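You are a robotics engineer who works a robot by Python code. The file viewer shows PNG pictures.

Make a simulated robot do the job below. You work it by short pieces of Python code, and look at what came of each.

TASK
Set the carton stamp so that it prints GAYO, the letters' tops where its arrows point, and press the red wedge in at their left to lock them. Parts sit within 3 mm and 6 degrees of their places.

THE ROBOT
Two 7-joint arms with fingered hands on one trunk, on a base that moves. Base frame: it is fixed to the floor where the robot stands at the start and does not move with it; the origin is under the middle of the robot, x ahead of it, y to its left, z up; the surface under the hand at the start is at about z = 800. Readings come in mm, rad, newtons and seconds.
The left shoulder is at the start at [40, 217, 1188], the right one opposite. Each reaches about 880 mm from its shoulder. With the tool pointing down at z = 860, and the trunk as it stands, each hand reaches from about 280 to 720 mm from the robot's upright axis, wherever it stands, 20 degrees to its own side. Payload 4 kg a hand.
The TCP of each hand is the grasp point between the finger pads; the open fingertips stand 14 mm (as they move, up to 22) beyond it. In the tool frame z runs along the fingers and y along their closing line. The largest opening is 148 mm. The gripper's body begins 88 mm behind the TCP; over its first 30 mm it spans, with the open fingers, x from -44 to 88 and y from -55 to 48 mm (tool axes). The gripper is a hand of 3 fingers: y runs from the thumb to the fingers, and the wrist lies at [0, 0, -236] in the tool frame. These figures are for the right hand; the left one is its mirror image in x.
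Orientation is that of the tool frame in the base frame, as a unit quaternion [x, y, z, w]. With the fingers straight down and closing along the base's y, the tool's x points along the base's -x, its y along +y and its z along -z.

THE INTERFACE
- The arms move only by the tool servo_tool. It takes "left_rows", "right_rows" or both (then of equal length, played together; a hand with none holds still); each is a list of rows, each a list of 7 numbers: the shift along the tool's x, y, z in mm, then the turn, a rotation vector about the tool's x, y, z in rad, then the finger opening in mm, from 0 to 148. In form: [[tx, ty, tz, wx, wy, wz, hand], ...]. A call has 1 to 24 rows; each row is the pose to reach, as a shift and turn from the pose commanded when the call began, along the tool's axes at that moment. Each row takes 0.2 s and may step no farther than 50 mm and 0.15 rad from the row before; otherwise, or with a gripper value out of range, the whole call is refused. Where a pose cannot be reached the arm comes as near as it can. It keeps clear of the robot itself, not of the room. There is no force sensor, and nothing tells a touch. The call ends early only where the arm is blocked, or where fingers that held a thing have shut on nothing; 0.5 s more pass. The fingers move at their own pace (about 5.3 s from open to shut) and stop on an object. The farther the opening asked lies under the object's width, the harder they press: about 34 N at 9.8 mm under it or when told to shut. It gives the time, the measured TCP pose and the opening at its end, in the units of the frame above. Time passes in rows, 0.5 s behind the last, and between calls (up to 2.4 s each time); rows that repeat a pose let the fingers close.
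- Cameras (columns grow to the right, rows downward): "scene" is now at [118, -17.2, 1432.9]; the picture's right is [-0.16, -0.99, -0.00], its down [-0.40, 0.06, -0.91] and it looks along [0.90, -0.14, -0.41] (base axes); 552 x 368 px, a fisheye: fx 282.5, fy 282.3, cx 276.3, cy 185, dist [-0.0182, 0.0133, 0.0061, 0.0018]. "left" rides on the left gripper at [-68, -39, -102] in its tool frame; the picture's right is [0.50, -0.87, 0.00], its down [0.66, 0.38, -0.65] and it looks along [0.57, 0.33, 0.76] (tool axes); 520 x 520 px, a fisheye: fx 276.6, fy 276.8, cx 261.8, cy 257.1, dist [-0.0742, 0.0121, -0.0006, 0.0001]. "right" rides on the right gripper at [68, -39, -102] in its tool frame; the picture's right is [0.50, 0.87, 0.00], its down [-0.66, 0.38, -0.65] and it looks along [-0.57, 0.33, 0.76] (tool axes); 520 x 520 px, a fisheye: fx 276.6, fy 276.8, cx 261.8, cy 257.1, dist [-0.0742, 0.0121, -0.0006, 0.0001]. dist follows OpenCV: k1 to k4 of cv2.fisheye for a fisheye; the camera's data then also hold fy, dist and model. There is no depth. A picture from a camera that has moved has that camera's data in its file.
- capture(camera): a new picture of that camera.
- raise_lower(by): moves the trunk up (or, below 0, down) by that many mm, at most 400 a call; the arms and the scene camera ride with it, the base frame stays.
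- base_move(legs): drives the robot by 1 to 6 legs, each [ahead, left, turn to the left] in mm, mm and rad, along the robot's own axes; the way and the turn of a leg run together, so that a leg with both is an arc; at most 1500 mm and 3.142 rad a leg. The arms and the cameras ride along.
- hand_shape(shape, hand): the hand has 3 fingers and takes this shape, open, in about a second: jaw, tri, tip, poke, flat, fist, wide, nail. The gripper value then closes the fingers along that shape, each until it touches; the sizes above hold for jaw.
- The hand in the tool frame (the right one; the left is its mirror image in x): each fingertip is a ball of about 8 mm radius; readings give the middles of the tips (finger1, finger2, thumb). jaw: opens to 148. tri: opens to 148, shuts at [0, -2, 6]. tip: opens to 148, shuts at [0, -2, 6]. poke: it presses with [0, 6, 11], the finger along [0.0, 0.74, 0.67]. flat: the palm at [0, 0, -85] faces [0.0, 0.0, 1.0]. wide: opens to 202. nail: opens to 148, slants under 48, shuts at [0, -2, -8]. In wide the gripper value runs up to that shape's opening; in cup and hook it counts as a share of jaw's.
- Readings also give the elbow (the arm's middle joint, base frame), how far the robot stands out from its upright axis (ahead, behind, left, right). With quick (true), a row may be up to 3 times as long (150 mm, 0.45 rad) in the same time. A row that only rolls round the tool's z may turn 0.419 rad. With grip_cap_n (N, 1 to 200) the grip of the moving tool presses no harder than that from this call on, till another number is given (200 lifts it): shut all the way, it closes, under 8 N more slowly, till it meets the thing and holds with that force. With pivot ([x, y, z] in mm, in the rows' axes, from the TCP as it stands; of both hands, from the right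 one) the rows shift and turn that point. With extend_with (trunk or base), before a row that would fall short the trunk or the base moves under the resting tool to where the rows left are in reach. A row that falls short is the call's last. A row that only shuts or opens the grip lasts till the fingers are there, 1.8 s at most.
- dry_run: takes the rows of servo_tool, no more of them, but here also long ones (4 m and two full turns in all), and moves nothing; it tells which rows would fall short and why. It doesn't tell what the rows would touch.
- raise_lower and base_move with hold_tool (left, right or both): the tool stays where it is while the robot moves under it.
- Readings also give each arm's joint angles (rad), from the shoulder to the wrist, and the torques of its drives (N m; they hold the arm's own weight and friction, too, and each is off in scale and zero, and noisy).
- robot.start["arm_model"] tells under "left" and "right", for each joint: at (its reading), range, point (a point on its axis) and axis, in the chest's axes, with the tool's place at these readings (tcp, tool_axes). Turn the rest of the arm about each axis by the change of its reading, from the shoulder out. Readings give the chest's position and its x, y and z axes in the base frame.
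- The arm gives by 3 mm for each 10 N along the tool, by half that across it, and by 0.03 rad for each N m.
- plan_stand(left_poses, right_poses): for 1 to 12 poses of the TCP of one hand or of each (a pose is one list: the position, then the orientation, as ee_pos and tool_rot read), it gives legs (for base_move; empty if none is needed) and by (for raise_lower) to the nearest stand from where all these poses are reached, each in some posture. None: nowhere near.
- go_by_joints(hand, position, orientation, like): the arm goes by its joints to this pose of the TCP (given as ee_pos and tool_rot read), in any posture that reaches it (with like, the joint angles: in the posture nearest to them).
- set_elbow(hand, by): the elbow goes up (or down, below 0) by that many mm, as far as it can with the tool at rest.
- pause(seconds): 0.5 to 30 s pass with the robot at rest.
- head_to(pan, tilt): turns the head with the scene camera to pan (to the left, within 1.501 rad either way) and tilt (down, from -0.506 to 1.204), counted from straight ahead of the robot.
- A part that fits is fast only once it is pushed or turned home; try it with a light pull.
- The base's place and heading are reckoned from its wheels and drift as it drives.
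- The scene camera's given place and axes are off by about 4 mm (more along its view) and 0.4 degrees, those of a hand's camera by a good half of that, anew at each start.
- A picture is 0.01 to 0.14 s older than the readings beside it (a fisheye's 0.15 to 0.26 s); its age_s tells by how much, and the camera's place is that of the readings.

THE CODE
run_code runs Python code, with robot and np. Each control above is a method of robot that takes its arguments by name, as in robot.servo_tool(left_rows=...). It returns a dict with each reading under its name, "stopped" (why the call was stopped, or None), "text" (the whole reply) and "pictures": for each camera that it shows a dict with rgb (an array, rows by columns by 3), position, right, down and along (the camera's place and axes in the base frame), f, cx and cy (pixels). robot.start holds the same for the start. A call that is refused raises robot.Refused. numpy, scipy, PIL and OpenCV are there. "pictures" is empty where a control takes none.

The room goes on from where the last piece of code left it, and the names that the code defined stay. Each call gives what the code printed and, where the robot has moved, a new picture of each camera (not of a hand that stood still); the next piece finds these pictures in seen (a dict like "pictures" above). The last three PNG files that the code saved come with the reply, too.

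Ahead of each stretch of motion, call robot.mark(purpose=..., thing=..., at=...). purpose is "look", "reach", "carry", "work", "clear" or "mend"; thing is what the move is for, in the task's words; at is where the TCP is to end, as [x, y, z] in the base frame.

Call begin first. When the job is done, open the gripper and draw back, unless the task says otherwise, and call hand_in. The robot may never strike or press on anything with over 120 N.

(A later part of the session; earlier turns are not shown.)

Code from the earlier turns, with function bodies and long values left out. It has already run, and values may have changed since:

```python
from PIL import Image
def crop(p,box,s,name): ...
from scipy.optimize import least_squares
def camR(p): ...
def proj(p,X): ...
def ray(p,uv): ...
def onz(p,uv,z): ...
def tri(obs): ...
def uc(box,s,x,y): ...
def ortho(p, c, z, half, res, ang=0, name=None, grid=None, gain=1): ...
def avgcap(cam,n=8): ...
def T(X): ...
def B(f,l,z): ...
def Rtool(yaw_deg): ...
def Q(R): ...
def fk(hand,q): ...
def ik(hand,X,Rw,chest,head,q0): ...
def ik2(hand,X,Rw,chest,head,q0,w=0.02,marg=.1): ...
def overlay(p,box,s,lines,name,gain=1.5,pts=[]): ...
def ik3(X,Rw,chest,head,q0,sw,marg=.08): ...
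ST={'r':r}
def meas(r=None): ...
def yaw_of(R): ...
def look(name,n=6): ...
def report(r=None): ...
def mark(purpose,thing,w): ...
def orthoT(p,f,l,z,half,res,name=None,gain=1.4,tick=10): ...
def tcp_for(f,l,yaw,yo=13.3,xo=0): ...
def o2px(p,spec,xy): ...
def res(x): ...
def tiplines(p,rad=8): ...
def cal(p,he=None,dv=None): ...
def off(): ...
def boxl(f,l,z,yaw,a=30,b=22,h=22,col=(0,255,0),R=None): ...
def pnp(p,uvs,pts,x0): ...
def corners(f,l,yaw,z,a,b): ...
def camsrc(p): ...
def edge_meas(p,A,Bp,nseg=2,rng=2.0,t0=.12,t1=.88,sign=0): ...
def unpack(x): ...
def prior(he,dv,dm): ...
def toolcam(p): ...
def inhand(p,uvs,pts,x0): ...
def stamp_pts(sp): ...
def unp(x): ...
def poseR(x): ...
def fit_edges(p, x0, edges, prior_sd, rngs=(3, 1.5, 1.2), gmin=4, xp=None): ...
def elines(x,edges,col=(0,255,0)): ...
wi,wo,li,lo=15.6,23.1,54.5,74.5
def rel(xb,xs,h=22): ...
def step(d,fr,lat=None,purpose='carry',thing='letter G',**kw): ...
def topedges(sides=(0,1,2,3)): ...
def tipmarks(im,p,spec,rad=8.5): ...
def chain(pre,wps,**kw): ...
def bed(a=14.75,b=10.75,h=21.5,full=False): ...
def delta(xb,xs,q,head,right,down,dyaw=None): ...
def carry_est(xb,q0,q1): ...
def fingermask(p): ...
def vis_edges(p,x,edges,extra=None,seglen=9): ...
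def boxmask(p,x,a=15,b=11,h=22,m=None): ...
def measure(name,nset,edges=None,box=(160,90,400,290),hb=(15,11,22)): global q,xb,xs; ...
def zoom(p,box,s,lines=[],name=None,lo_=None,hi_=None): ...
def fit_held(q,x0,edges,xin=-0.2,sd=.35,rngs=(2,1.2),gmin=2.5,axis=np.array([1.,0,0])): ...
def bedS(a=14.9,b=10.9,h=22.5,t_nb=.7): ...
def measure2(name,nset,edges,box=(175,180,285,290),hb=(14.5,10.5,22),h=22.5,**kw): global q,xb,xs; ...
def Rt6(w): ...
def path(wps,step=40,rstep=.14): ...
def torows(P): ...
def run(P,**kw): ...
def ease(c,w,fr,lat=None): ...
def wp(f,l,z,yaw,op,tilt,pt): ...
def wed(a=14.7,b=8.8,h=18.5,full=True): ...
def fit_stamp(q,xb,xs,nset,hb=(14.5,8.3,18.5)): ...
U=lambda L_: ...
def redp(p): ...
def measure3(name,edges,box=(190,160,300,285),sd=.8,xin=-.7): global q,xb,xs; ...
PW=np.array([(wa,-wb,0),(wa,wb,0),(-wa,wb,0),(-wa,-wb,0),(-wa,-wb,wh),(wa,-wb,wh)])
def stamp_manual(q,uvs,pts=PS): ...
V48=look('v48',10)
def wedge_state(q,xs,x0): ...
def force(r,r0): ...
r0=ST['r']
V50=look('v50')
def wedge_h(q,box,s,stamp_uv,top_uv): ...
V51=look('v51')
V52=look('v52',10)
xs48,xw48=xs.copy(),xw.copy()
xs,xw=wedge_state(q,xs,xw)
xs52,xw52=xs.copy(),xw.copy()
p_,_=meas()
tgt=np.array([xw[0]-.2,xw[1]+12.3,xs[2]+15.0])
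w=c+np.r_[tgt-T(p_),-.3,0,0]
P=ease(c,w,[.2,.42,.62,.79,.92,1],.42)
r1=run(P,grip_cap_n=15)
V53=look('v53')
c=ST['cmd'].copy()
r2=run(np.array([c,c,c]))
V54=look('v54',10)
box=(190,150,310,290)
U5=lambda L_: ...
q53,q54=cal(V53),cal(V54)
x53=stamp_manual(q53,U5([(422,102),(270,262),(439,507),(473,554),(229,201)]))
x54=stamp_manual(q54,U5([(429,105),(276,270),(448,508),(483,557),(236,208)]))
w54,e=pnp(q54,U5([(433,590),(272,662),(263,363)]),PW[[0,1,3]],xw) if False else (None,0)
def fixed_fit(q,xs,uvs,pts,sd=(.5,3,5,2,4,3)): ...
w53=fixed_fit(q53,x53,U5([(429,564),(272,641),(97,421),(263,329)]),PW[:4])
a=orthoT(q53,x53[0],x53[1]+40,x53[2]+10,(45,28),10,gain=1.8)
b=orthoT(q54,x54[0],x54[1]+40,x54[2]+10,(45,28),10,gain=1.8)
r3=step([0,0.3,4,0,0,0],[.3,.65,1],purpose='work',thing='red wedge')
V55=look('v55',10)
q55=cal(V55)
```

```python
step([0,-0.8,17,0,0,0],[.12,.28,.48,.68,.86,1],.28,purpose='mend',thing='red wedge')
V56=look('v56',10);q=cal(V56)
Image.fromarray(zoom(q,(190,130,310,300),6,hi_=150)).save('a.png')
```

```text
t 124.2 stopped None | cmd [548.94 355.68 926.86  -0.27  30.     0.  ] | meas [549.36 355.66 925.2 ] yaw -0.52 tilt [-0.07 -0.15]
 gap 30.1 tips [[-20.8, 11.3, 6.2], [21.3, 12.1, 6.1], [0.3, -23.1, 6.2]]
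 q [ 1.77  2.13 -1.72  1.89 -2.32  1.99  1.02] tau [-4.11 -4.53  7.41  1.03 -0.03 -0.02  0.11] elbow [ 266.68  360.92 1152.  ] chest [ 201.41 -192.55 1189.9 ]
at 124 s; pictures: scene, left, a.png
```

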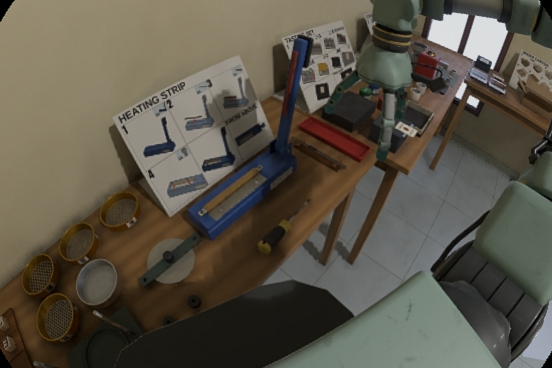

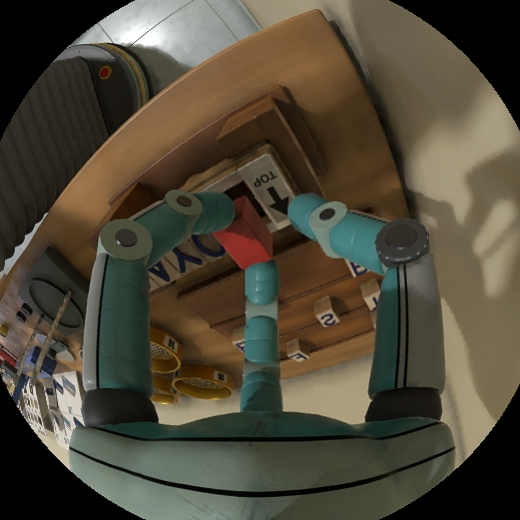

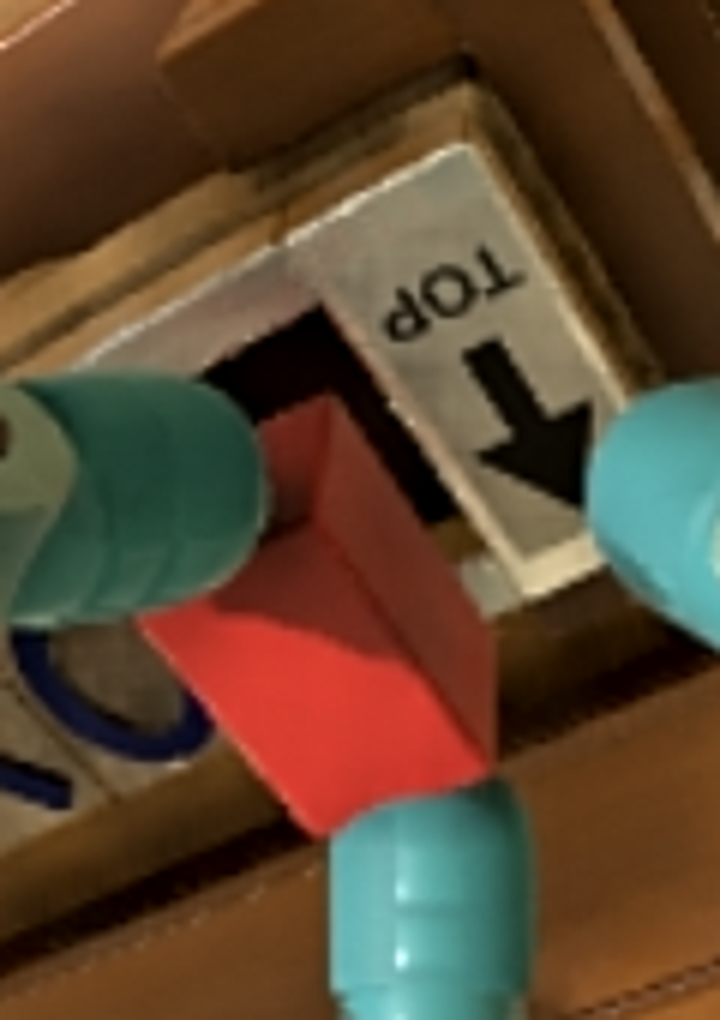

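```python
bz=(190,130)
xs=stamp_manual(q,U([(468,140),(324,303),(492,552),(527,603),(282,243)]))
uw=U([(495,768),(316,845),(133,619),(317,517),(330,391),(495,634)])
for wa,wb,wh in [(15,9,18),(15,9,19),(15,9,20),(14.9,8.9,18.5),(14.8,8.9,18)]:
    PW=np.array([(wa,-wb,0),(wa,wb,0),(-wa,wb,0),(-wa,-wb,0),(-wa,-wb,wh),(wa,-wb,wh)])
    x,e=pnp(q,uw,PW,[549,344,921,0,0,0]);print((wa,wb,wh),round(e,2),q['Rt'].T@(B(*x[:3])-q['ee']));rel(x,xs,wh)
```

```text
stamp corners [547.95 300.11 889.71  -0.14  -0.    -0.07] 0.7835129407519617
(15, 9, 18) 1.27 [ 0.74 10.43  3.63]
in stamp axes (head,right,down): top [  1.99 -45.1  -31.88] bottom [  0.95 -45.34 -13.91] yaw -2.03 roll 0.76 pitch 3.31
(15, 9, 19) 1.09 [ 1.51 11.02  4.79]
in stamp axes (head,right,down): top [  2.75 -44.51 -30.72] bottom [  2.05 -44.68 -11.73] yaw -1.70 roll 0.52 pitch 2.12
(15, 9, 20) 1.1 [ 2.22 11.57  5.88]
in stamp axes (head,right,down): top [  3.46 -43.95 -29.63] bottom [  3.12 -44.03  -9.63] yaw -1.39 roll 0.23 pitch 0.95
(14.9, 8.9, 18.5) 1.12 [ 0.66 10.37  3.47]
in stamp axes (head,right,down): top [  1.91 -45.16 -32.04] bottom [  1.06 -45.36 -13.56] yaw -1.88 roll 0.63 pitch 2.63
(14.8, 8.9, 18) 1.22 [0.07 9.95 2.6 ]
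in stamp axes (head,right,down): top [  1.32 -45.59 -32.91] bottom [  0.38 -45.81 -14.94] yaw -1.92 roll 0.70 pitch 2.98
at 124 s; pictures: none, as the robot has not moved
```

```python
wa,wb,wh=14.85,8.9,18.5
PW=np.array([(wa,-wb,0),(wa,wb,0),(-wa,wb,0),(-wa,-wb,0),(-wa,-wb,wh),(wa,-wb,wh)]);WE=wed(wa,wb,wh,False)
step([-1.1,-1.4,-11.5,1.5,0,0],[.22,.5,.78,1],.22,purpose='mend',thing='red wedge')
V57=look('v57',10);q=cal(V57)
Image.fromarray(zoom(q,(190,130,310,300),6,hi_=130)).save('a.png')
```

```text
t 125.4 stopped None | cmd [547.84 354.28 915.36   1.23  30.     0.  ] | meas [547.14 355.12 915.5 ] yaw 0.93 tilt [-0.17 -0.19]
 gap 30.1 tips [[-20.3, 12.4, 6.6], [19.8, 12.8, 6.3], [0.3, -23.1, 6.2]]
 q [ 1.79  2.14 -1.76  1.89 -2.33  1.96  1.06] tau [-3.14 -3.84  6.95  1.21 -0.1  -0.16  0.17] elbow [ 266.93  355.46 1147.7 ] chest [ 201.35 -192.47 1189.9 ]
at 125 s; pictures: scene, left, a.png
```

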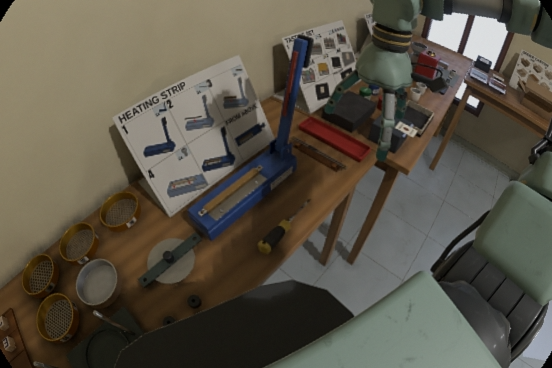

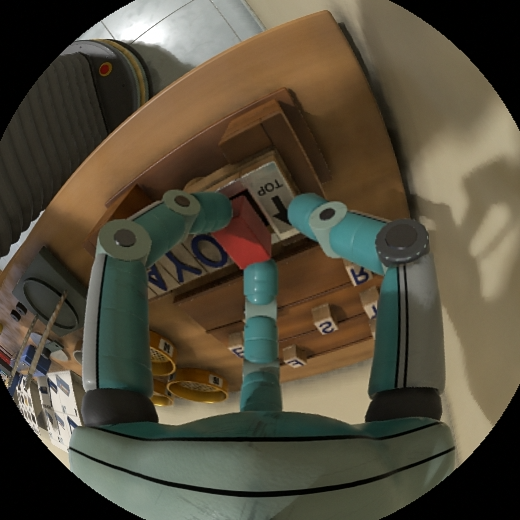

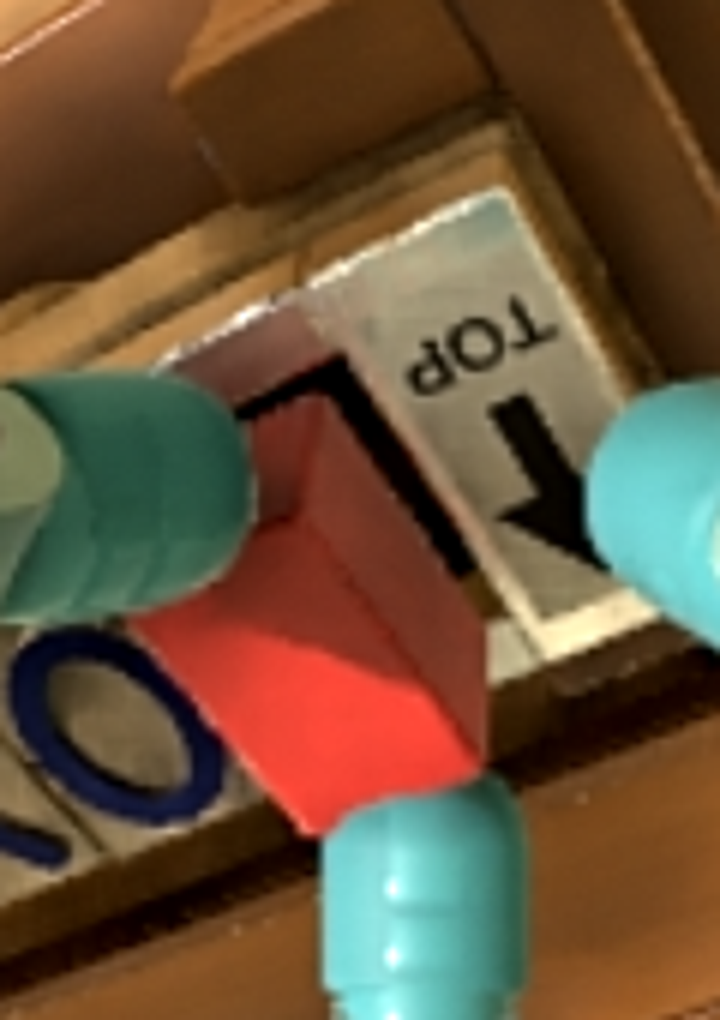

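```python
xs=stamp_manual(q,U([(503,184),(345,350),(511,614),(546,665),(301,287)]))
xb,e=pnp(q,U([(486,766),(308,842),(126,618),(305,512),(320,390),(486,628)]),PW,[547,344,912,0,0,0]);print(e,q['Rt'].T@(B(*xb[:3])-q['ee']));bot=rel(xb,xs,wh)
dF=float(np.clip(-bot[0],-1.5,1.5));dl=float(np.clip(bot[1]+44.0,-1.5,1.5));print(dF,dl)
r4=step([dF,dl,bot[2]-2.5,0,0,0],[.12,.35,.6,.82,1],.12,purpose='mend',thing='red wedge')
V58=look('v58',10);q=cal(V58)
Image.fromarray(zoom(q,(190,130,310,300),6,hi_=130)).save('a.png')
```

```text
stamp corners [547.13 300.97 889.38  -0.13  -0.    -0.09] 0.8023575006745887
1.3495637503750118 [ 0.26 11.04  3.9 ]
in stamp axes (head,right,down): top [  0.39 -43.11 -22.26] bottom [ -0.48 -43.21  -3.79] yaw -0.10 roll 0.33 pitch 2.69
0.4780031654738689 0.7876128124878932
t 126.8 stopped None | cmd [548.32 355.07 909.08   1.23  30.     0.  ] | meas [549.15 357.22 908.8 ] yaw 0.93 tilt [-0.21 -0.08]
 gap 30.1 tips [[-19.7, 12.0, 6.3], [20.2, 12.4, 6.1], [0.3, -23.1, 6.2]]
 q [ 1.8   2.14 -1.79  1.89 -2.32  1.94  1.07] tau [-3.07 -4.04  6.84  0.84 -0.05 -0.19  0.13] elbow [ 268.1   357.88 1147.8 ] chest [ 201.35 -192.47 1189.9 ]
at 127 s; pictures: scene, left, a.png
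```

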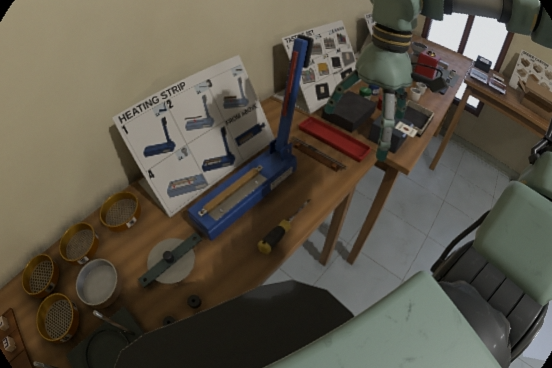

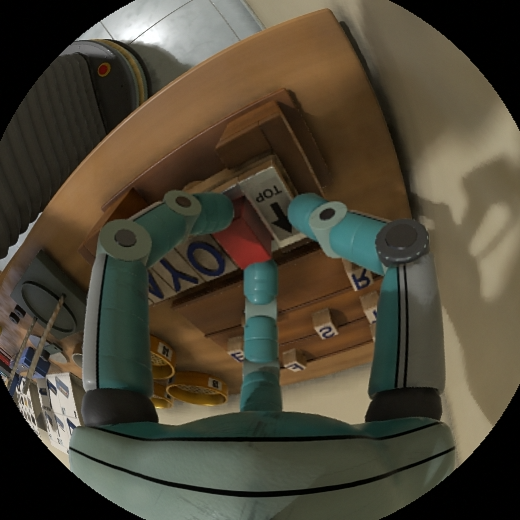

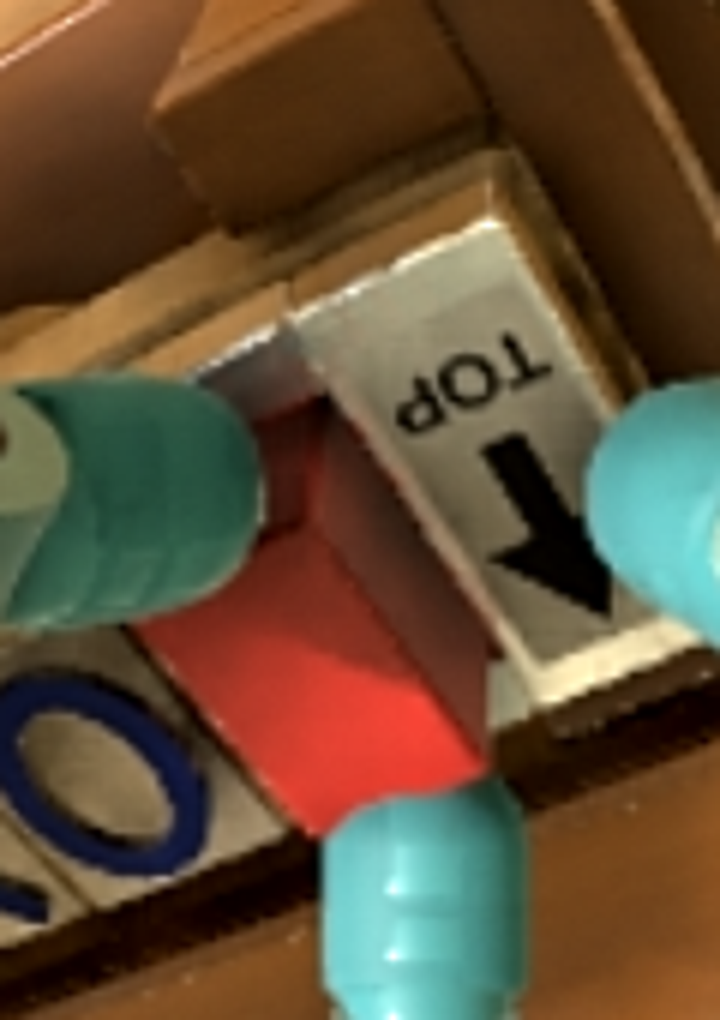

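```python
c=ST['cmd'].copy()
P=np.array([c+[0,-.3,-1.2,0,0,0],c+[0,-.4,-2.2,0,0,0],c+[0,-.4,-2.2,0,20,0],c+[0,-.4,2,0,20,0],c+[0,-1,8,-.4,20,0],c+[0,-3,14,-.8,20,0],c+[0,-5.5,18,-1.2,20,0]])
mark('mend','red wedge',P[-1]);run(P)
V59=look('v59',10);q=cal(V59)
zoom(q,(150,120,340,310),6,name='a.png',hi_=150);
```

```text
t 129.0 stopped None | cmd [548.32 349.57 927.08   0.03  50.     0.  ] | meas [548.06 350.27 926.5 ] yaw 0.09 tilt [0.02 0.26]
 gap 50.5 tips [[-28.2, 16.7, 5.9], [28.2, 16.3, 6.8], [-0.4, -32.7, 6.0]]
 q [ 1.76  2.14 -1.72  1.92 -2.32  1.98  1.06] tau [-4.03 -3.47  7.14  1.13 -0.16 -0.01  0.18] elbow [ 270.95  359.95 1152.2 ] chest [ 201.34 -192.61 1189.9 ]
at 129 s; pictures: scene, left, a.png
```

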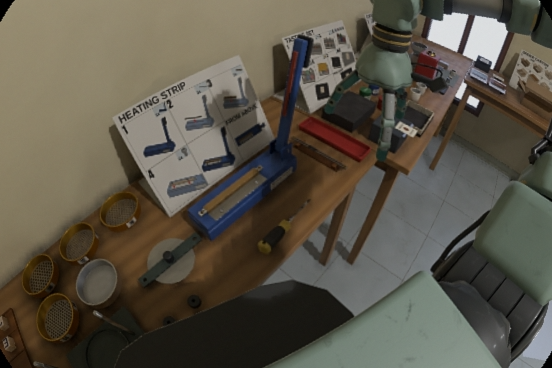

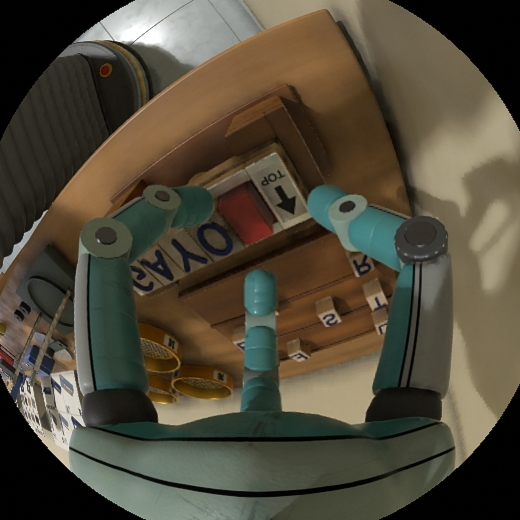

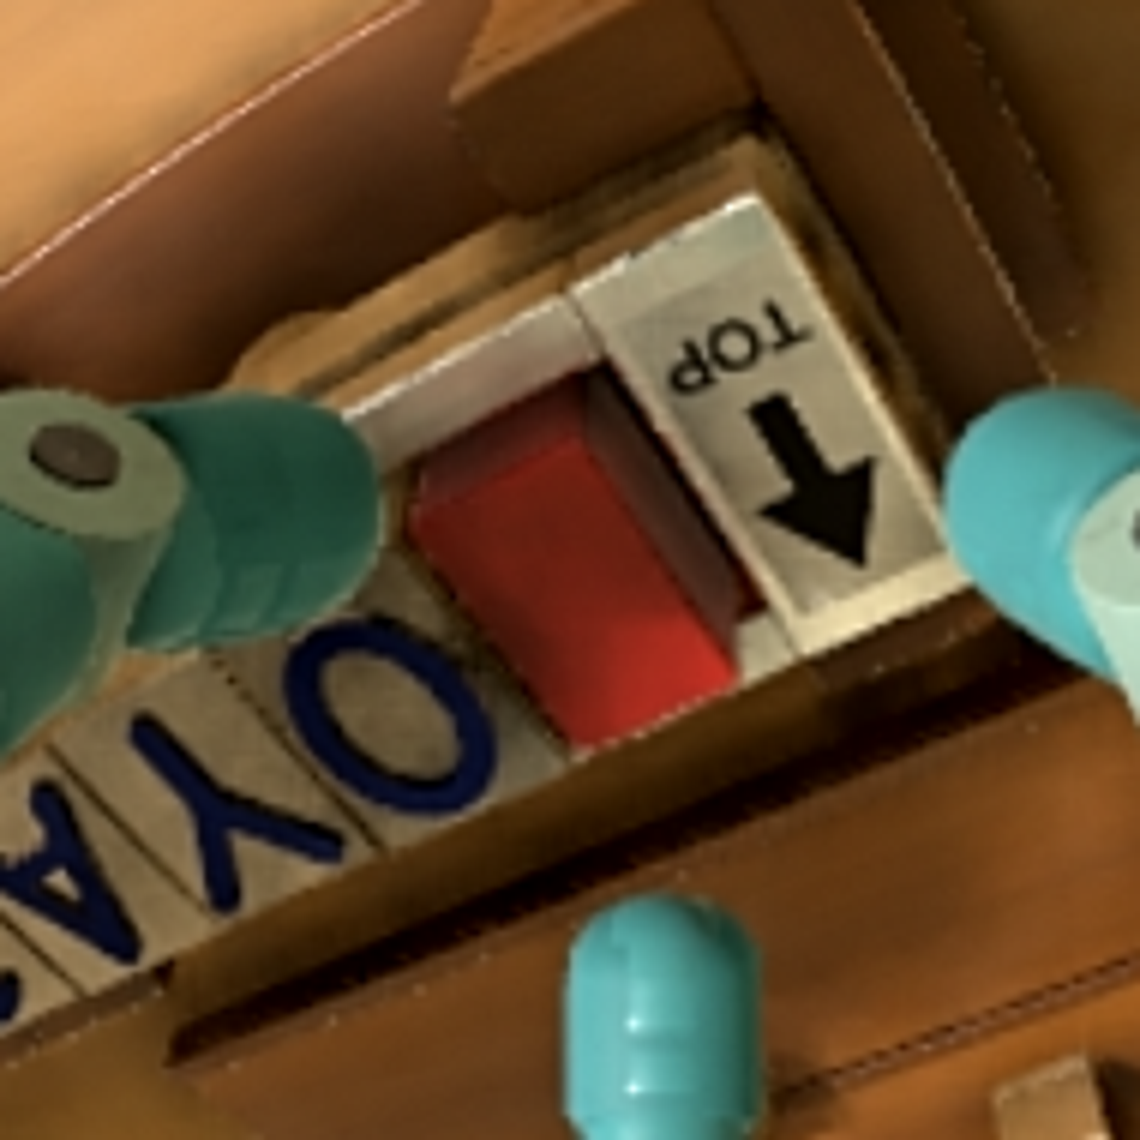

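```python
bz=(150,120)
xs=stamp_manual(q,U([(754,194),(608,357),(767,611),(802,661),(568,295)]))
xw=fixed_fit(q,xs,U([(738,677),(579,757),(409,522),(581,434)]),PW[:4],(.5,3,5,2,.5,.5))
xs,xw=wedge_state(q,xs,xw);xs59,xw59=xs.copy(),xw.copy()
ims=[orthoT(cal(V),x[0],x[1]+40,x[2]+10,(40,26),8,gain=1.8) for V,x in [(V48,xs48),(V59,xs59),(V52,xs52),(V53,x53)]]
Image.fromarray(np.vstack([np.hstack(ims[:2]),np.hstack(ims[2:])])).save('a.png')
# far and near top edges of the wedge against the O's far edge: F offset + slope * height
for nm,V,x,w in [('48',V48,xs48,xw48),('59',V59,xs59,xw59),('52',V52,xs52,xw52),('53',V53,x53,w53)]:
    p=cal(V);Rs=poseR(x);c0=B(*x[:3]);o=Rs.T@(p['position']-c0);wr=(Rs.T@(B(*w[:3])-c0))[1];out=[]
    for (u,v0,v1,zz) in [(15.3,wr-6,wr+6,-10.3),(-14.5,wr-6,wr+4,-10.3),(15.1,-31,-15,-13.6),(-15.6,wr-6,wr+4,0)]:
        E=edge_meas(p,c0+Rs@np.array([u,v0,zz]),c0+Rs@np.array([u,v1,zz]),3,2.5,0,1);vals=[]
        for e in E:
            d=Rs.T@ray(p,e[1]);vals.append((o+d*((-10 if zz<-5 else 0)-o[2])/d[2])[0])
        out.append(np.round(vals,2))
    print(nm,'cam',o.round(1),'wedge far, near, O far (at 10 over rim), rim',out)
```

```text
stamp corners [548.05 298.5  891.12  -0.22   0.    -0.13] 1.0700724691664618
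in stamp axes (head,right,down): top [ -0.13 -42.72 -11.23] bottom [ -0.09 -42.63   7.27] yaw -0.97 roll -0.29 pitch -0.14
stamp [547.14 298.81 891.71  -0.35   0.15  -0.43] 23 0.297577683311728
wedge [547.02 341.55 905.41  -0.7    0.01  -0.57] 8 0.3457467120175057
in stamp axes (head,right,down): top [ -0.28 -42.78 -13.59] bottom [ -0.23 -42.74   4.91] yaw -0.35 roll -0.14 pitch -0.13
48 cam [ -67.   -90.4 -145.6] wedge far, near, O far (at 10 over rim), rim [array([17.11, 17.19]), array([-14.14, -14.08, -14.08]), array([17.49, 15.86, 15.62]), array([-15.85, -15.85, -15.85])]
59 cam [ -66.5  -90.5 -137.4] wedge far, near, O far (at 10 over rim), rim [array([16.86, 17.07]), array([-13.58, -13.51]), array([17.61, 15.88, 17.55]), array([-15.78, -15.84, -15.78])]
52 cam [ -66.9  -94.4 -145.8] wedge far, near, O far (at 10 over rim), rim [array([17.04, 17.05]), array([-14.62, -14.56, -14.69]), array([17.56, 15.84, 15.6 ]), array([-15.98, -15.98, -15.79])]
53 cam [ -66.9  -97.  -120. ] wedge far, near, O far (at 10 over rim), rim [array([15.66, 15.99, 16.13]), array([-14.62, -14.57, -14.36]), array([17.94, 18.09, 18.17]), array([-15.93, -15.99, -16.05])]
at 129 s; pictures: a.png
```

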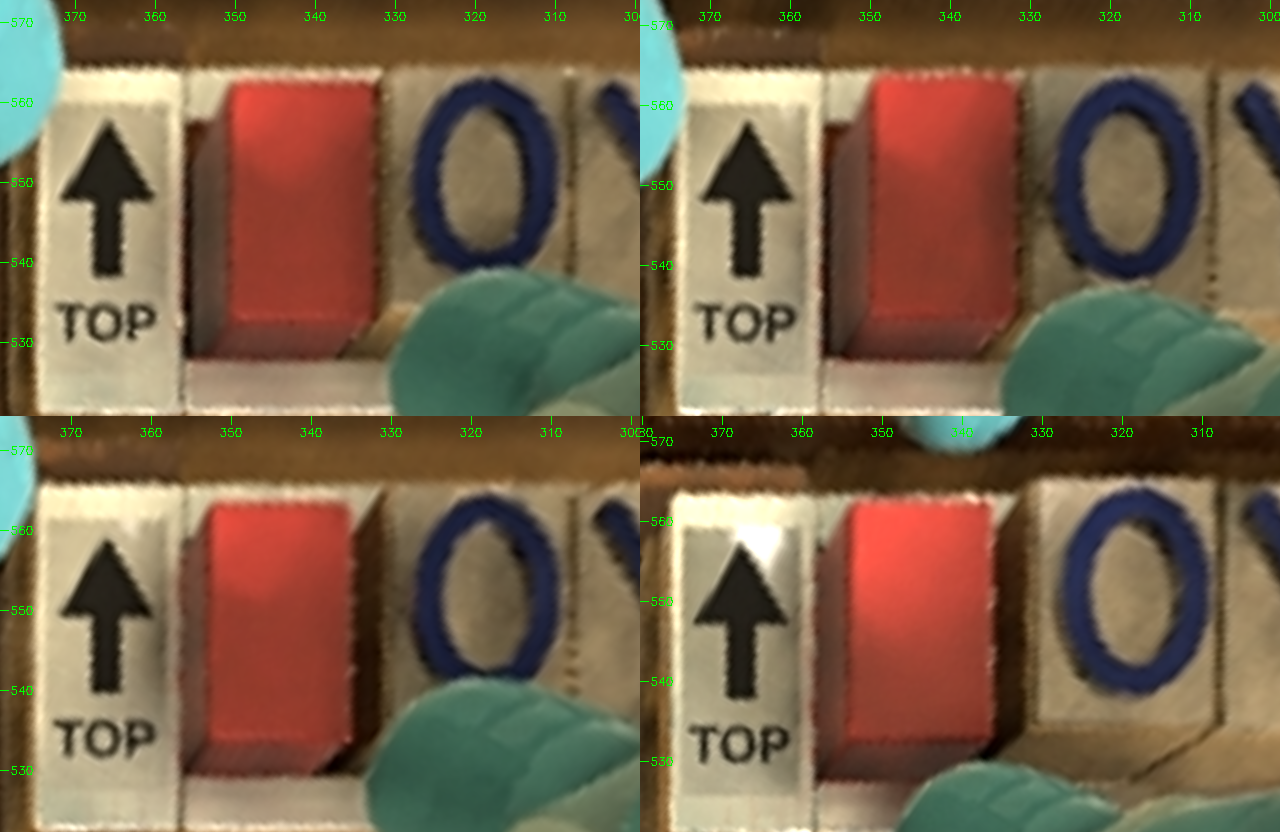

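```python
c=ST['cmd'].copy();p_,_=meas()
w=c+np.r_[xs[0]+.3-T(p_)[0],xs[1]+42.7+2.8-T(p_)[1],921.5-c[2],0,-c[4],0];print(w)
P=np.array([c+(w-c)*f for f in np.linspace(0,1,10)[1:]]);P[:,4]=0
mark('reach','red wedge',P[-1]);r0=run(P,grip_cap_n=200)
V60=look('v60',10);q60=cal(V60)
c=ST['cmd'].copy()
P=np.array([c+[0,dl,dz,0,0,0] for dl,dz in [(0,-3),(0,-5.5),(0,-6.6),(.7,-6.8),(1.5,-6.8)]])
mark('work','red wedge',P[-1]);r=run(P);print(force(r,r0))
V61=look('v61',10);q61=cal(V61)
bp=(200,140,330,250)
Image.fromarray(np.hstack([zoom(q60,bp,5,hi_=110),zoom(q61,bp,5,hi_=110)])).save('a.png')
```

```text
[547.7  343.61 921.5    0.03   0.     0.  ]
t 133.3 stopped None | cmd [547.7  343.61 921.5    0.03   0.     0.  ] | meas [548.11 343.68 920.8 ] yaw 0.09 tilt [-0.08  0.21]
 gap 0.0 tips [[-7.0, 5.1, 6.4], [7.3, 4.7, 5.6], [-0.2, -4.8, 6.1]]
 q [ 1.77  2.14 -1.74  1.94 -2.32  1.96  1.09] tau [-3.26 -4.54  6.86  0.95 -0.06 -0.11  0.18] elbow [ 265.26  357.73 1150.8 ] chest [ 201.27 -192.54 1189.9 ]
t 135.0 stopped None | cmd [547.7  345.11 914.7    0.03   0.     0.  ] | meas [548.13 345.73 915.1 ] yaw 0.20 tilt [-0.08  0.21]
 gap 0.0 tips [[-5.9, 3.3, 5.5], [6.7, 4.8, 6.0], [-0.2, -4.8, 6.1]]
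 q [ 1.79  2.14 -1.76  1.93 -2.33  1.96  1.08] tau [-4.18 -4.49  6.52  0.8  -0.05 -0.2   0.15] elbow [ 266.66  359.01 1144.7 ] chest [ 200.53 -193.36 1186.2 ]
[-0.48  0.43 -1.29]
at 135 s; pictures: scene, left, a.png
```

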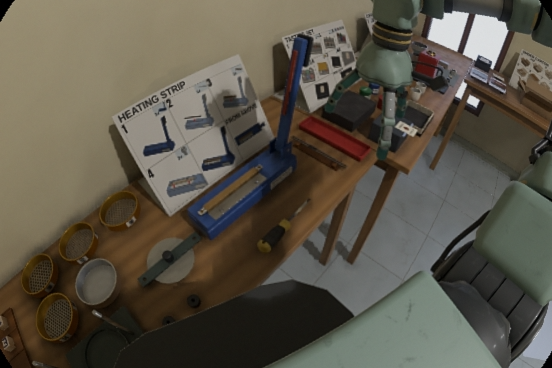

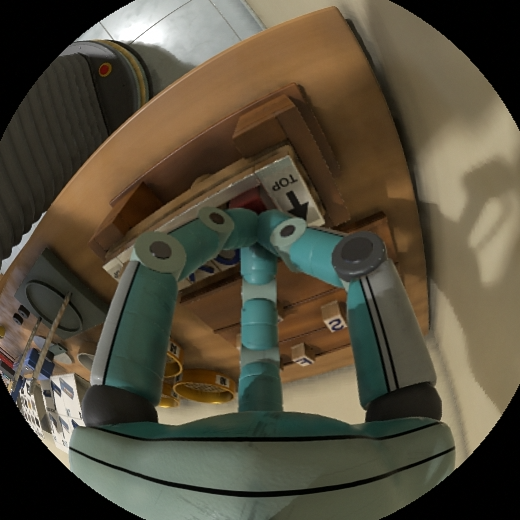

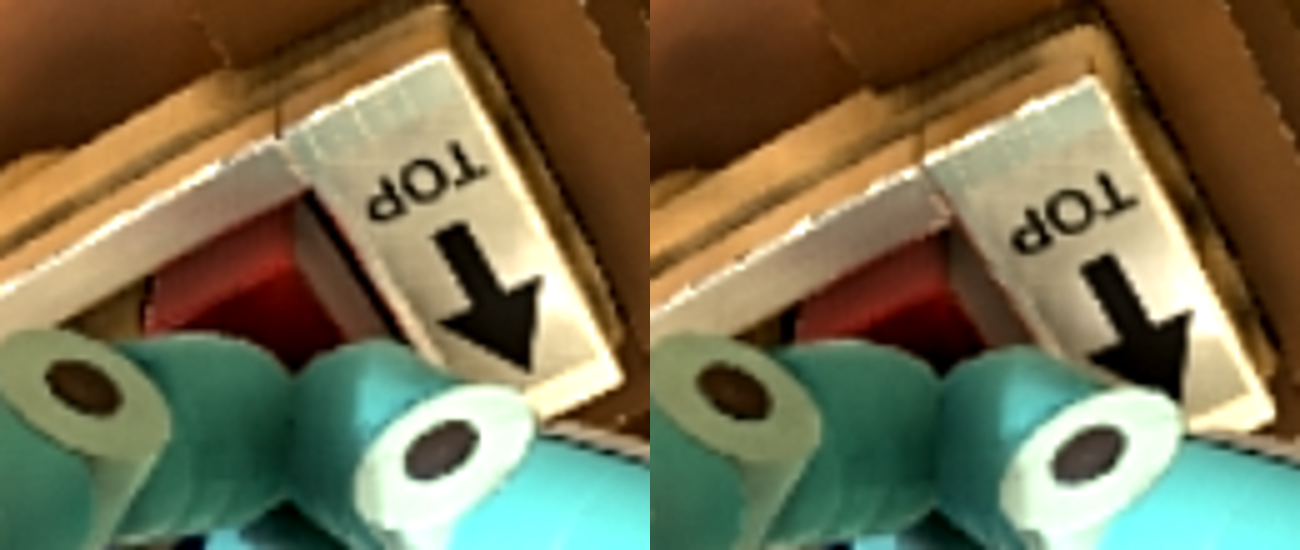

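```python
def wedge_q(V,x0):
    p=cal(V)
    se=[((-wo,-lo,0),(-wo,10,0),.03,.95,12),((-wo,-lo,0),(wo,-lo,0),.03,.7,5),((-wi,-li,0),(-wi,-37,0),.2,.95,3)]
    best=None
    for dF in (-1.5,0,1.5):
        for dl in (-1.5,0,1.5):
            try: x,n,e=fit_edges(p,x0+np.array([dF,dl,0,0,0,0]),se,[2,2,.3,.3,.15,.15],(2,1.2),gmin=15,xp=[547,299.6,890.6,-.2,0,0])
            except Exception: continue
            if best is None or n-10*e>best[0]: best=(n-10*e,x)
    x=best[1];Rs=poseR(x);c0=B(*x[:3]);o=Rs.T@(p['position']-c0)
    print('stamp',x,'hand',(Rs.T@(p['ee']-c0)).round(1))
    return x,orthoT(p,x[0]-12,x[1]+48,x[2]+10,(20,14),11,gain=3.2,tick=5)
c=ST['cmd'].copy()
P=np.array([c+[0,0,dz,0,0,0] for dz in (-2,-4.5,-7)])
mark('work','red wedge',P[-1]);r=run(P);print(force(r,r0));V62=look('v62',10)
P=np.array([c+[0,0,dz,0,0,0] for dz in (-10,-13,-16,-18.5,-20)])
mark('work','red wedge',P[-1]);r=run(P);print(force(r,r0));V63=look('v63',10)
x0=np.array([547.3,299.5,890.6,-.2,0,0])
ims=[wedge_q(V,x0)[1] for V in (V60,V61,V62,V63,V50,V51)]
Image.fromarray(np.vstack([np.hstack(ims[:3]),np.hstack(ims[3:])])).save('a.png')
```

```text
t 136.3 stopped None | cmd [547.7  345.11 907.7    0.03   0.     0.  ] | meas [548.   346.02 914.8 ] yaw 0.20 tilt [0.2  0.45]
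 gap 0.0 tips [[-5.9, 3.3, 5.5], [5.8, 4.1, 5.2], [-0.3, -4.5, 6.2]]
 q [ 1.79  2.14 -1.76  1.93 -2.33  1.96  1.09] tau [-4.52 -4.07  1.97  1.67  0.91 -0.19  0.13] elbow [ 268.12  358.45 1144.2 ] chest [ 198.58 -194.19 1186.5 ]
[  0.94  -3.89 -16.14]
t 138.0 stopped None | cmd [547.7  345.11 894.7    0.03   0.     0.  ] | meas [546.14 347.03 913.  ] yaw 0.30 tilt [0.6  0.97]
 gap 0.0 tips [[-4.7, 3.5, 5.1], [4.8, 4.1, 4.9], [0.4, -4.0, 4.6]]
 q [ 1.79  2.13 -1.78  1.92 -2.33  1.94  1.09] tau [-5.87 -3.98 -7.59  1.34  2.05 -0.52  0.13] elbow [ 269.97  353.9  1143.4 ] chest [ 195.22 -197.93 1187.5 ]
[  7.46  -8.04 -51.19]
stamp [547.89 301.9  890.5   -0.14  -0.02   0.01] hand [  0.1 -41.8 -30.3]
stamp [548.48 299.82 890.51  -0.04  -0.06   0.01] hand [ -0.4 -45.9 -24.6]
stamp [548.53 299.17 890.47  -0.07  -0.06   0.01] hand [ -0.6 -46.8 -24.4]
stamp [546.45 300.47 890.46  -0.    -0.07   0.01] hand [ -0.3 -46.5 -22.6]
stamp [546.31 300.81 890.46  -0.01  -0.07   0.01] hand [  0.4 -49.1 -24.4]
stamp [547.36 298.89 890.49  -0.03  -0.07   0.01] hand [  0.5 -47.7 -22.4]
at 138 s; pictures: scene, right, a.png
```

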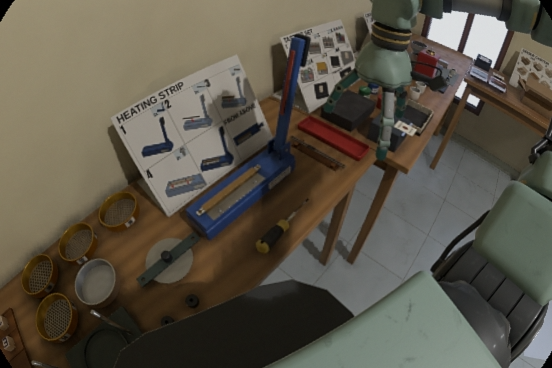

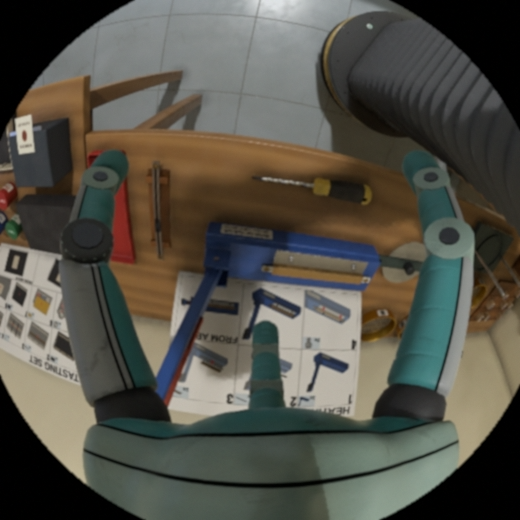

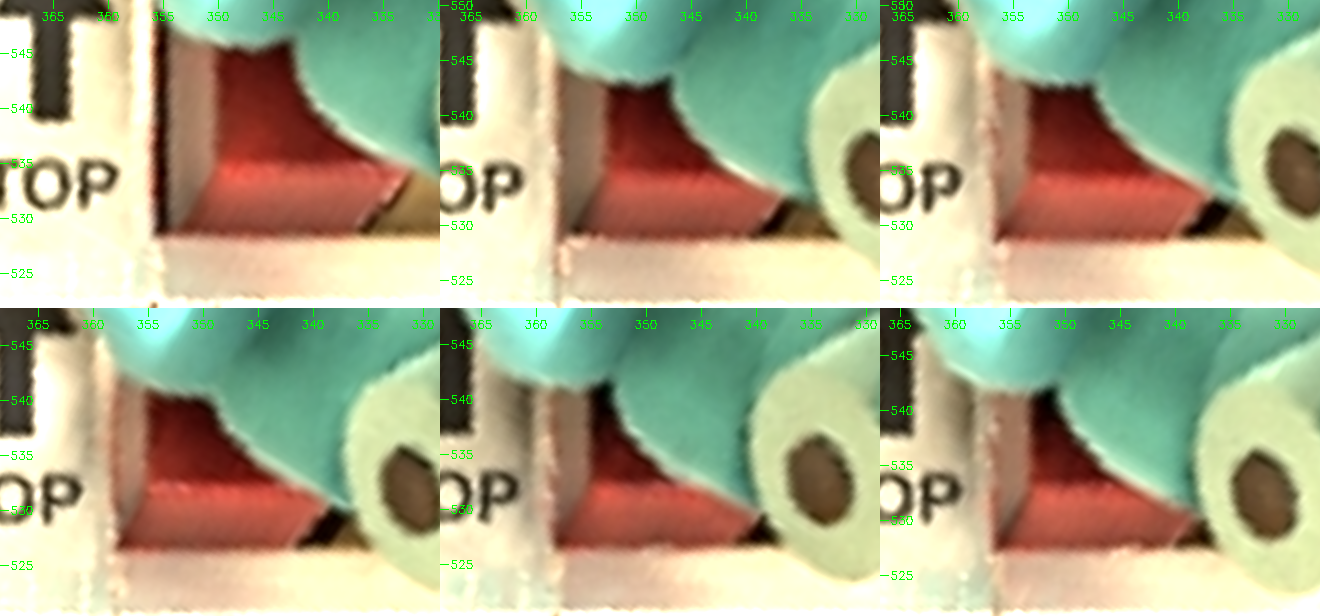

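```python
P=np.array([c+[0,dl,dz,0,0,0] for dl,dz in [(0,-15),(0,-10),(0,-5),(0,-2),(0,-.5),(-.8,-.5),(-1.6,-.5),(-2.2,-.5)]])
mark('work','red wedge',P[-1]);r=run(P);print(force(r,r0));V64=look('v64',10)
ims=[wedge_q(V,x0)[1] for V in (V61,V63,V64)]
Image.fromarray(np.hstack(ims)).save('a.png')
```

```text
t 139.9 stopped None | cmd [547.7  342.91 914.2    0.03   0.     0.  ] | meas [548.2  344.03 913.9 ] yaw 0.09 tilt [0.07 0.15]
 gap 0.0 tips [[-4.7, 3.5, 5.1], [4.8, 4.1, 4.9], [0.4, -4.0, 4.6]]
 q [ 1.77  2.14 -1.76  1.94 -2.31  1.95  1.1 ] tau [-3.46 -3.62  6.69  1.18 -0.05  0.03  0.16] elbow [ 266.43  356.9  1147.3 ] chest [ 201.03 -193.17 1186.2 ]
[-2.05  0.02  1.05]
stamp [548.48 299.82 890.51  -0.04  -0.06   0.01] hand [ -0.4 -45.9 -24.6]
stamp [546.45 300.47 890.46  -0.    -0.07   0.01] hand [ -0.3 -46.5 -22.6]
stamp [547.26 298.87 890.46  -0.03  -0.05   0.02] hand [  0.9 -45.1 -23.5]
at 140 s; pictures: scene, right, a.png
```

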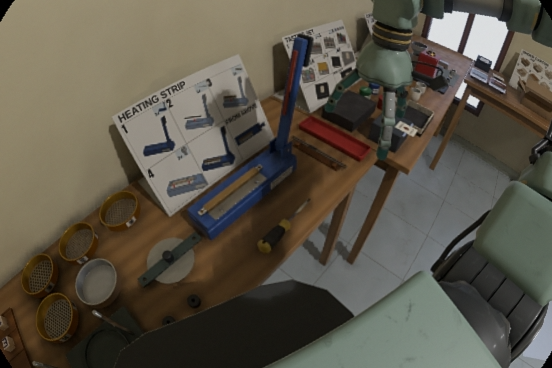

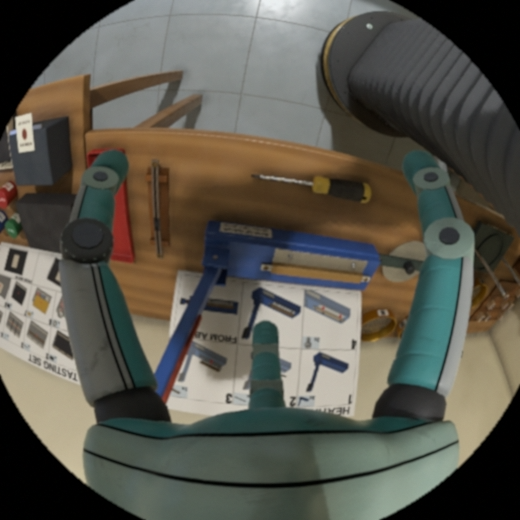

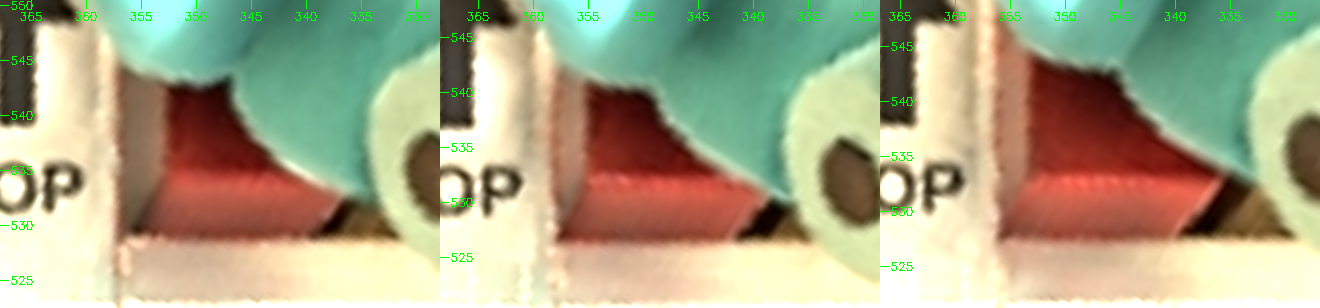

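```python
c=ST['cmd'].copy()
P=np.array([c+[-.4,dl,dz,0,0,0] for dl,dz in [(2.5,.2),(3.5,-1),(3.5,-2)]])
mark('work','red wedge',P[-1]);r=run(P);print(force(r,r0));V65=look('v65',10)
P=np.array([c+[-.4,dl,-2,0,0,0] for dl in (2.5,1.5,.5)])
mark('work','red wedge',P[-1]);r=run(P);print(force(r,r0));V66=look('v66',10)
ims=[wedge_q(V,x0)[1] for V in (V64,V65,V66)]
Image.fromarray(np.hstack(ims)).save('a.png')
```

```text
t 140.7 stopped None | cmd [547.3  346.41 912.2    0.03   0.     0.  ] | meas [546.73 346.08 912.7 ] yaw 0.09 tilt [0.11 0.04]
 gap 0.0 tips [[-4.9, 5.3, 5.0], [4.8, 4.1, 4.9], [0.4, -4.0, 4.6]]
 q [ 1.77  2.14 -1.76  1.93 -2.31  1.94  1.09] tau [-4.25 -3.99  5.41  0.13 -0.28 -0.22  0.18] elbow [ 266.73  358.94 1144.6 ] chest [ 200.98 -194.3  1186.9 ]
[-0.    1.69 -5.47]
t 141.6 stopped None | cmd [547.3  343.41 912.2    0.03   0.     0.  ] | meas [546.79 345.72 912.7 ] yaw 0.20 tilt [0.34 0.38]
 gap 0.0 tips [[-5.3, 3.7, 5.2], [4.8, 4.1, 4.9], [0.4, -4.0, 4.6]]
 q [ 1.77  2.14 -1.76  1.93 -2.31  1.94  1.1 ] tau [-4.49 -3.33  5.09  1.64  0.43  0.13  0.19] elbow [ 266.51  360.36 1147.9 ] chest [ 200.94 -193.66 1186.8 ]
[-3.07 -1.7  -3.39]
stamp [547.26 298.87 890.46  -0.03  -0.05   0.02] hand [  0.9 -45.1 -23.5]
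stamp [546.12 299.54 890.46  -0.04  -0.06   0.01] hand [  0.6 -46.5 -22.3]
stamp [546.2  299.34 890.47  -0.07  -0.05   0.01] hand [  0.5 -46.4 -22.3]
at 142 s; pictures: scene, a.png
```

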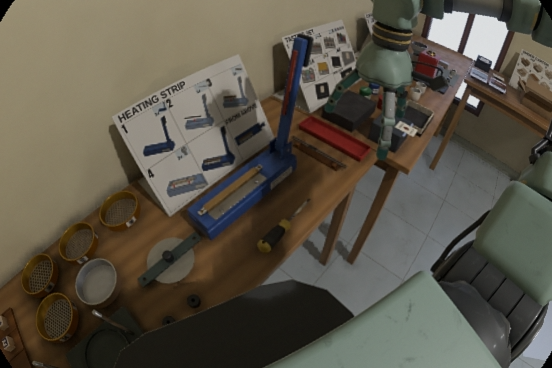

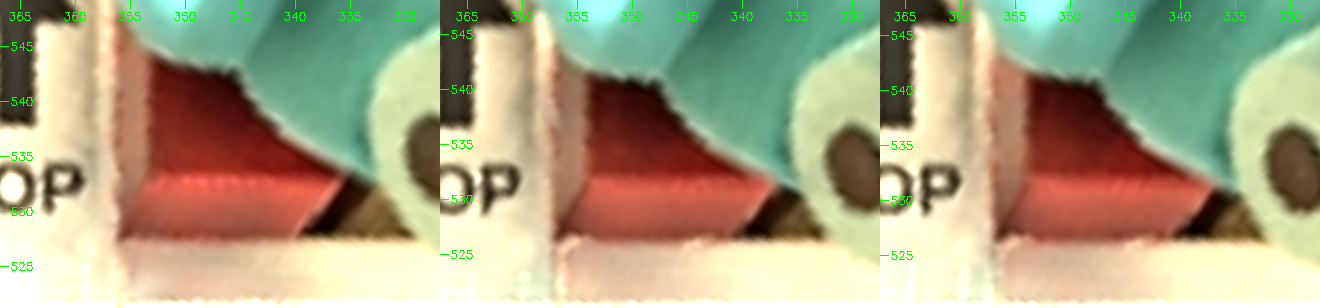

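```python
c=ST['cmd'].copy()
P=np.array([c+[0,dl,dz,0,op,0] for dl,dz,op in [(-.4,.8,0),(-.7,1.8,0),(-.7,3.5,0),(-.7,7,0),(-.7,12,0),(-2,17,60),(-4,21,60),(-7,25,60),(-10,28,60),(-13,31,60),(-16,34,60),(-19,37,60),(-22,40,60),(-25,43,60),(-28,46,60)]])
mark('clear','red wedge',P[-1]);r=run(P)
V67=look('v67',12);q=cal(V67)
ims=[wedge_q(V,x0)[1] for V in (V66,V52,V67)]
Image.fromarray(np.hstack(ims)).save('a.png')
orthoT(q,548,299,904,(90,35),7,'b.png',gain=1.7);
```

```text
t 145.0 stopped None | cmd [547.3  315.41 958.2    0.03  60.     0.  ] | meas [547.92 316.01 958.3 ] yaw -0.05 tilt [-0.08  0.21]
 gap 59.8 tips [[-33.2, 19.5, 5.9], [32.6, 18.5, 5.3], [0.6, -38.2, 6.4]]
 q [ 1.73  2.12 -1.61  2.04 -2.31  2.08  1.13] tau [-3.88 -3.63  6.99  0.78  0.   -0.01  0.2 ] elbow [ 273.31  360.34 1164.1 ] chest [ 200.8  -193.51 1188.1 ]
stamp [546.2  299.34 890.47  -0.07  -0.05   0.01] hand [  0.5 -46.4 -22.3]
stamp [548.04 298.8  890.53  -0.31  -0.01   0.01] hand [  0.3 -54.6 -43. ]
stamp [548.05 298.11 890.55  -0.4   -0.     0.01] hand [ -0.3 -17.9 -67.7]
at 145 s; pictures: scene, left, a.png, b.png
```

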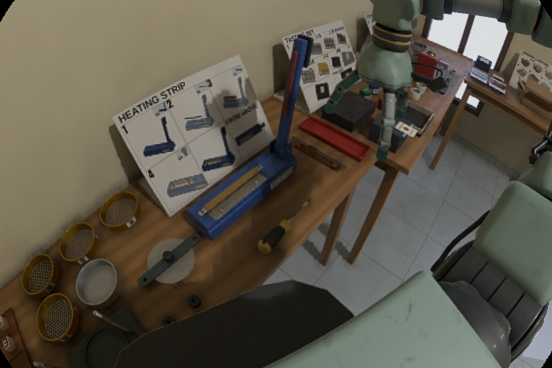

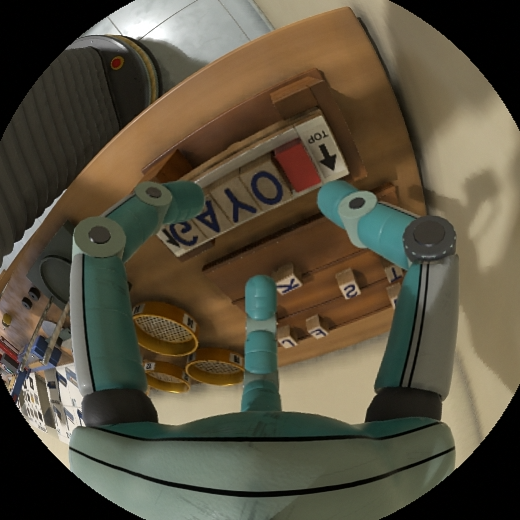

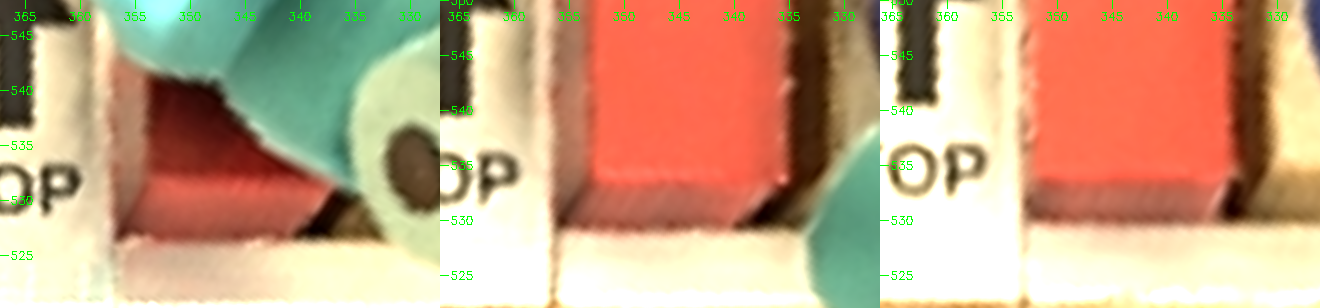

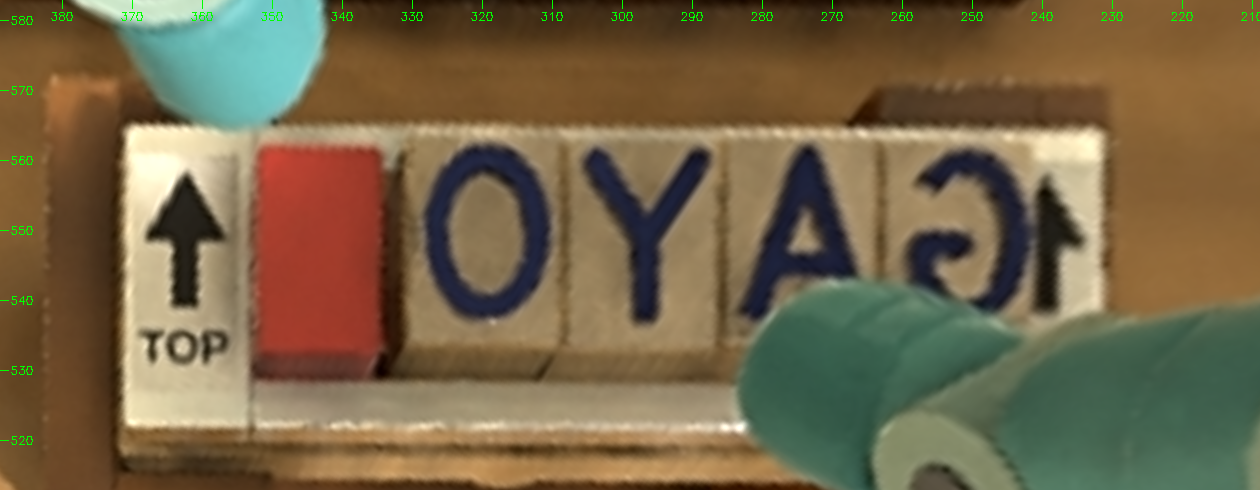

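```python
w=np.array([520,290,1040,0,110,0.])
P=path([[545,312,990,0,72,0],w],step=20)
print(P.round(1))
d=robot.dry_run(left_rows=torows(P));print(d['text'][:400])
```

```text
[[ 546.4  314.   976.8    0.    66.1    0. ]
 [ 544.2  311.   995.     0.    74.6    0. ]
 [ 538.6  305.7 1012.     0.    85.2    0. ]
 [ 530.2  298.5 1026.9    0.    97.1    0. ]
 [ 520.   290.  1040.     0.   110.     0. ]]
every row is in reach
left fingertips at the last pose, as now bent (base frame): [[543.0, -128.0, 1033.0], [592.0, -172.0, 1033.0], [606.0, -108.0, 1033.0]]
at 145 s; pictures: scene
```

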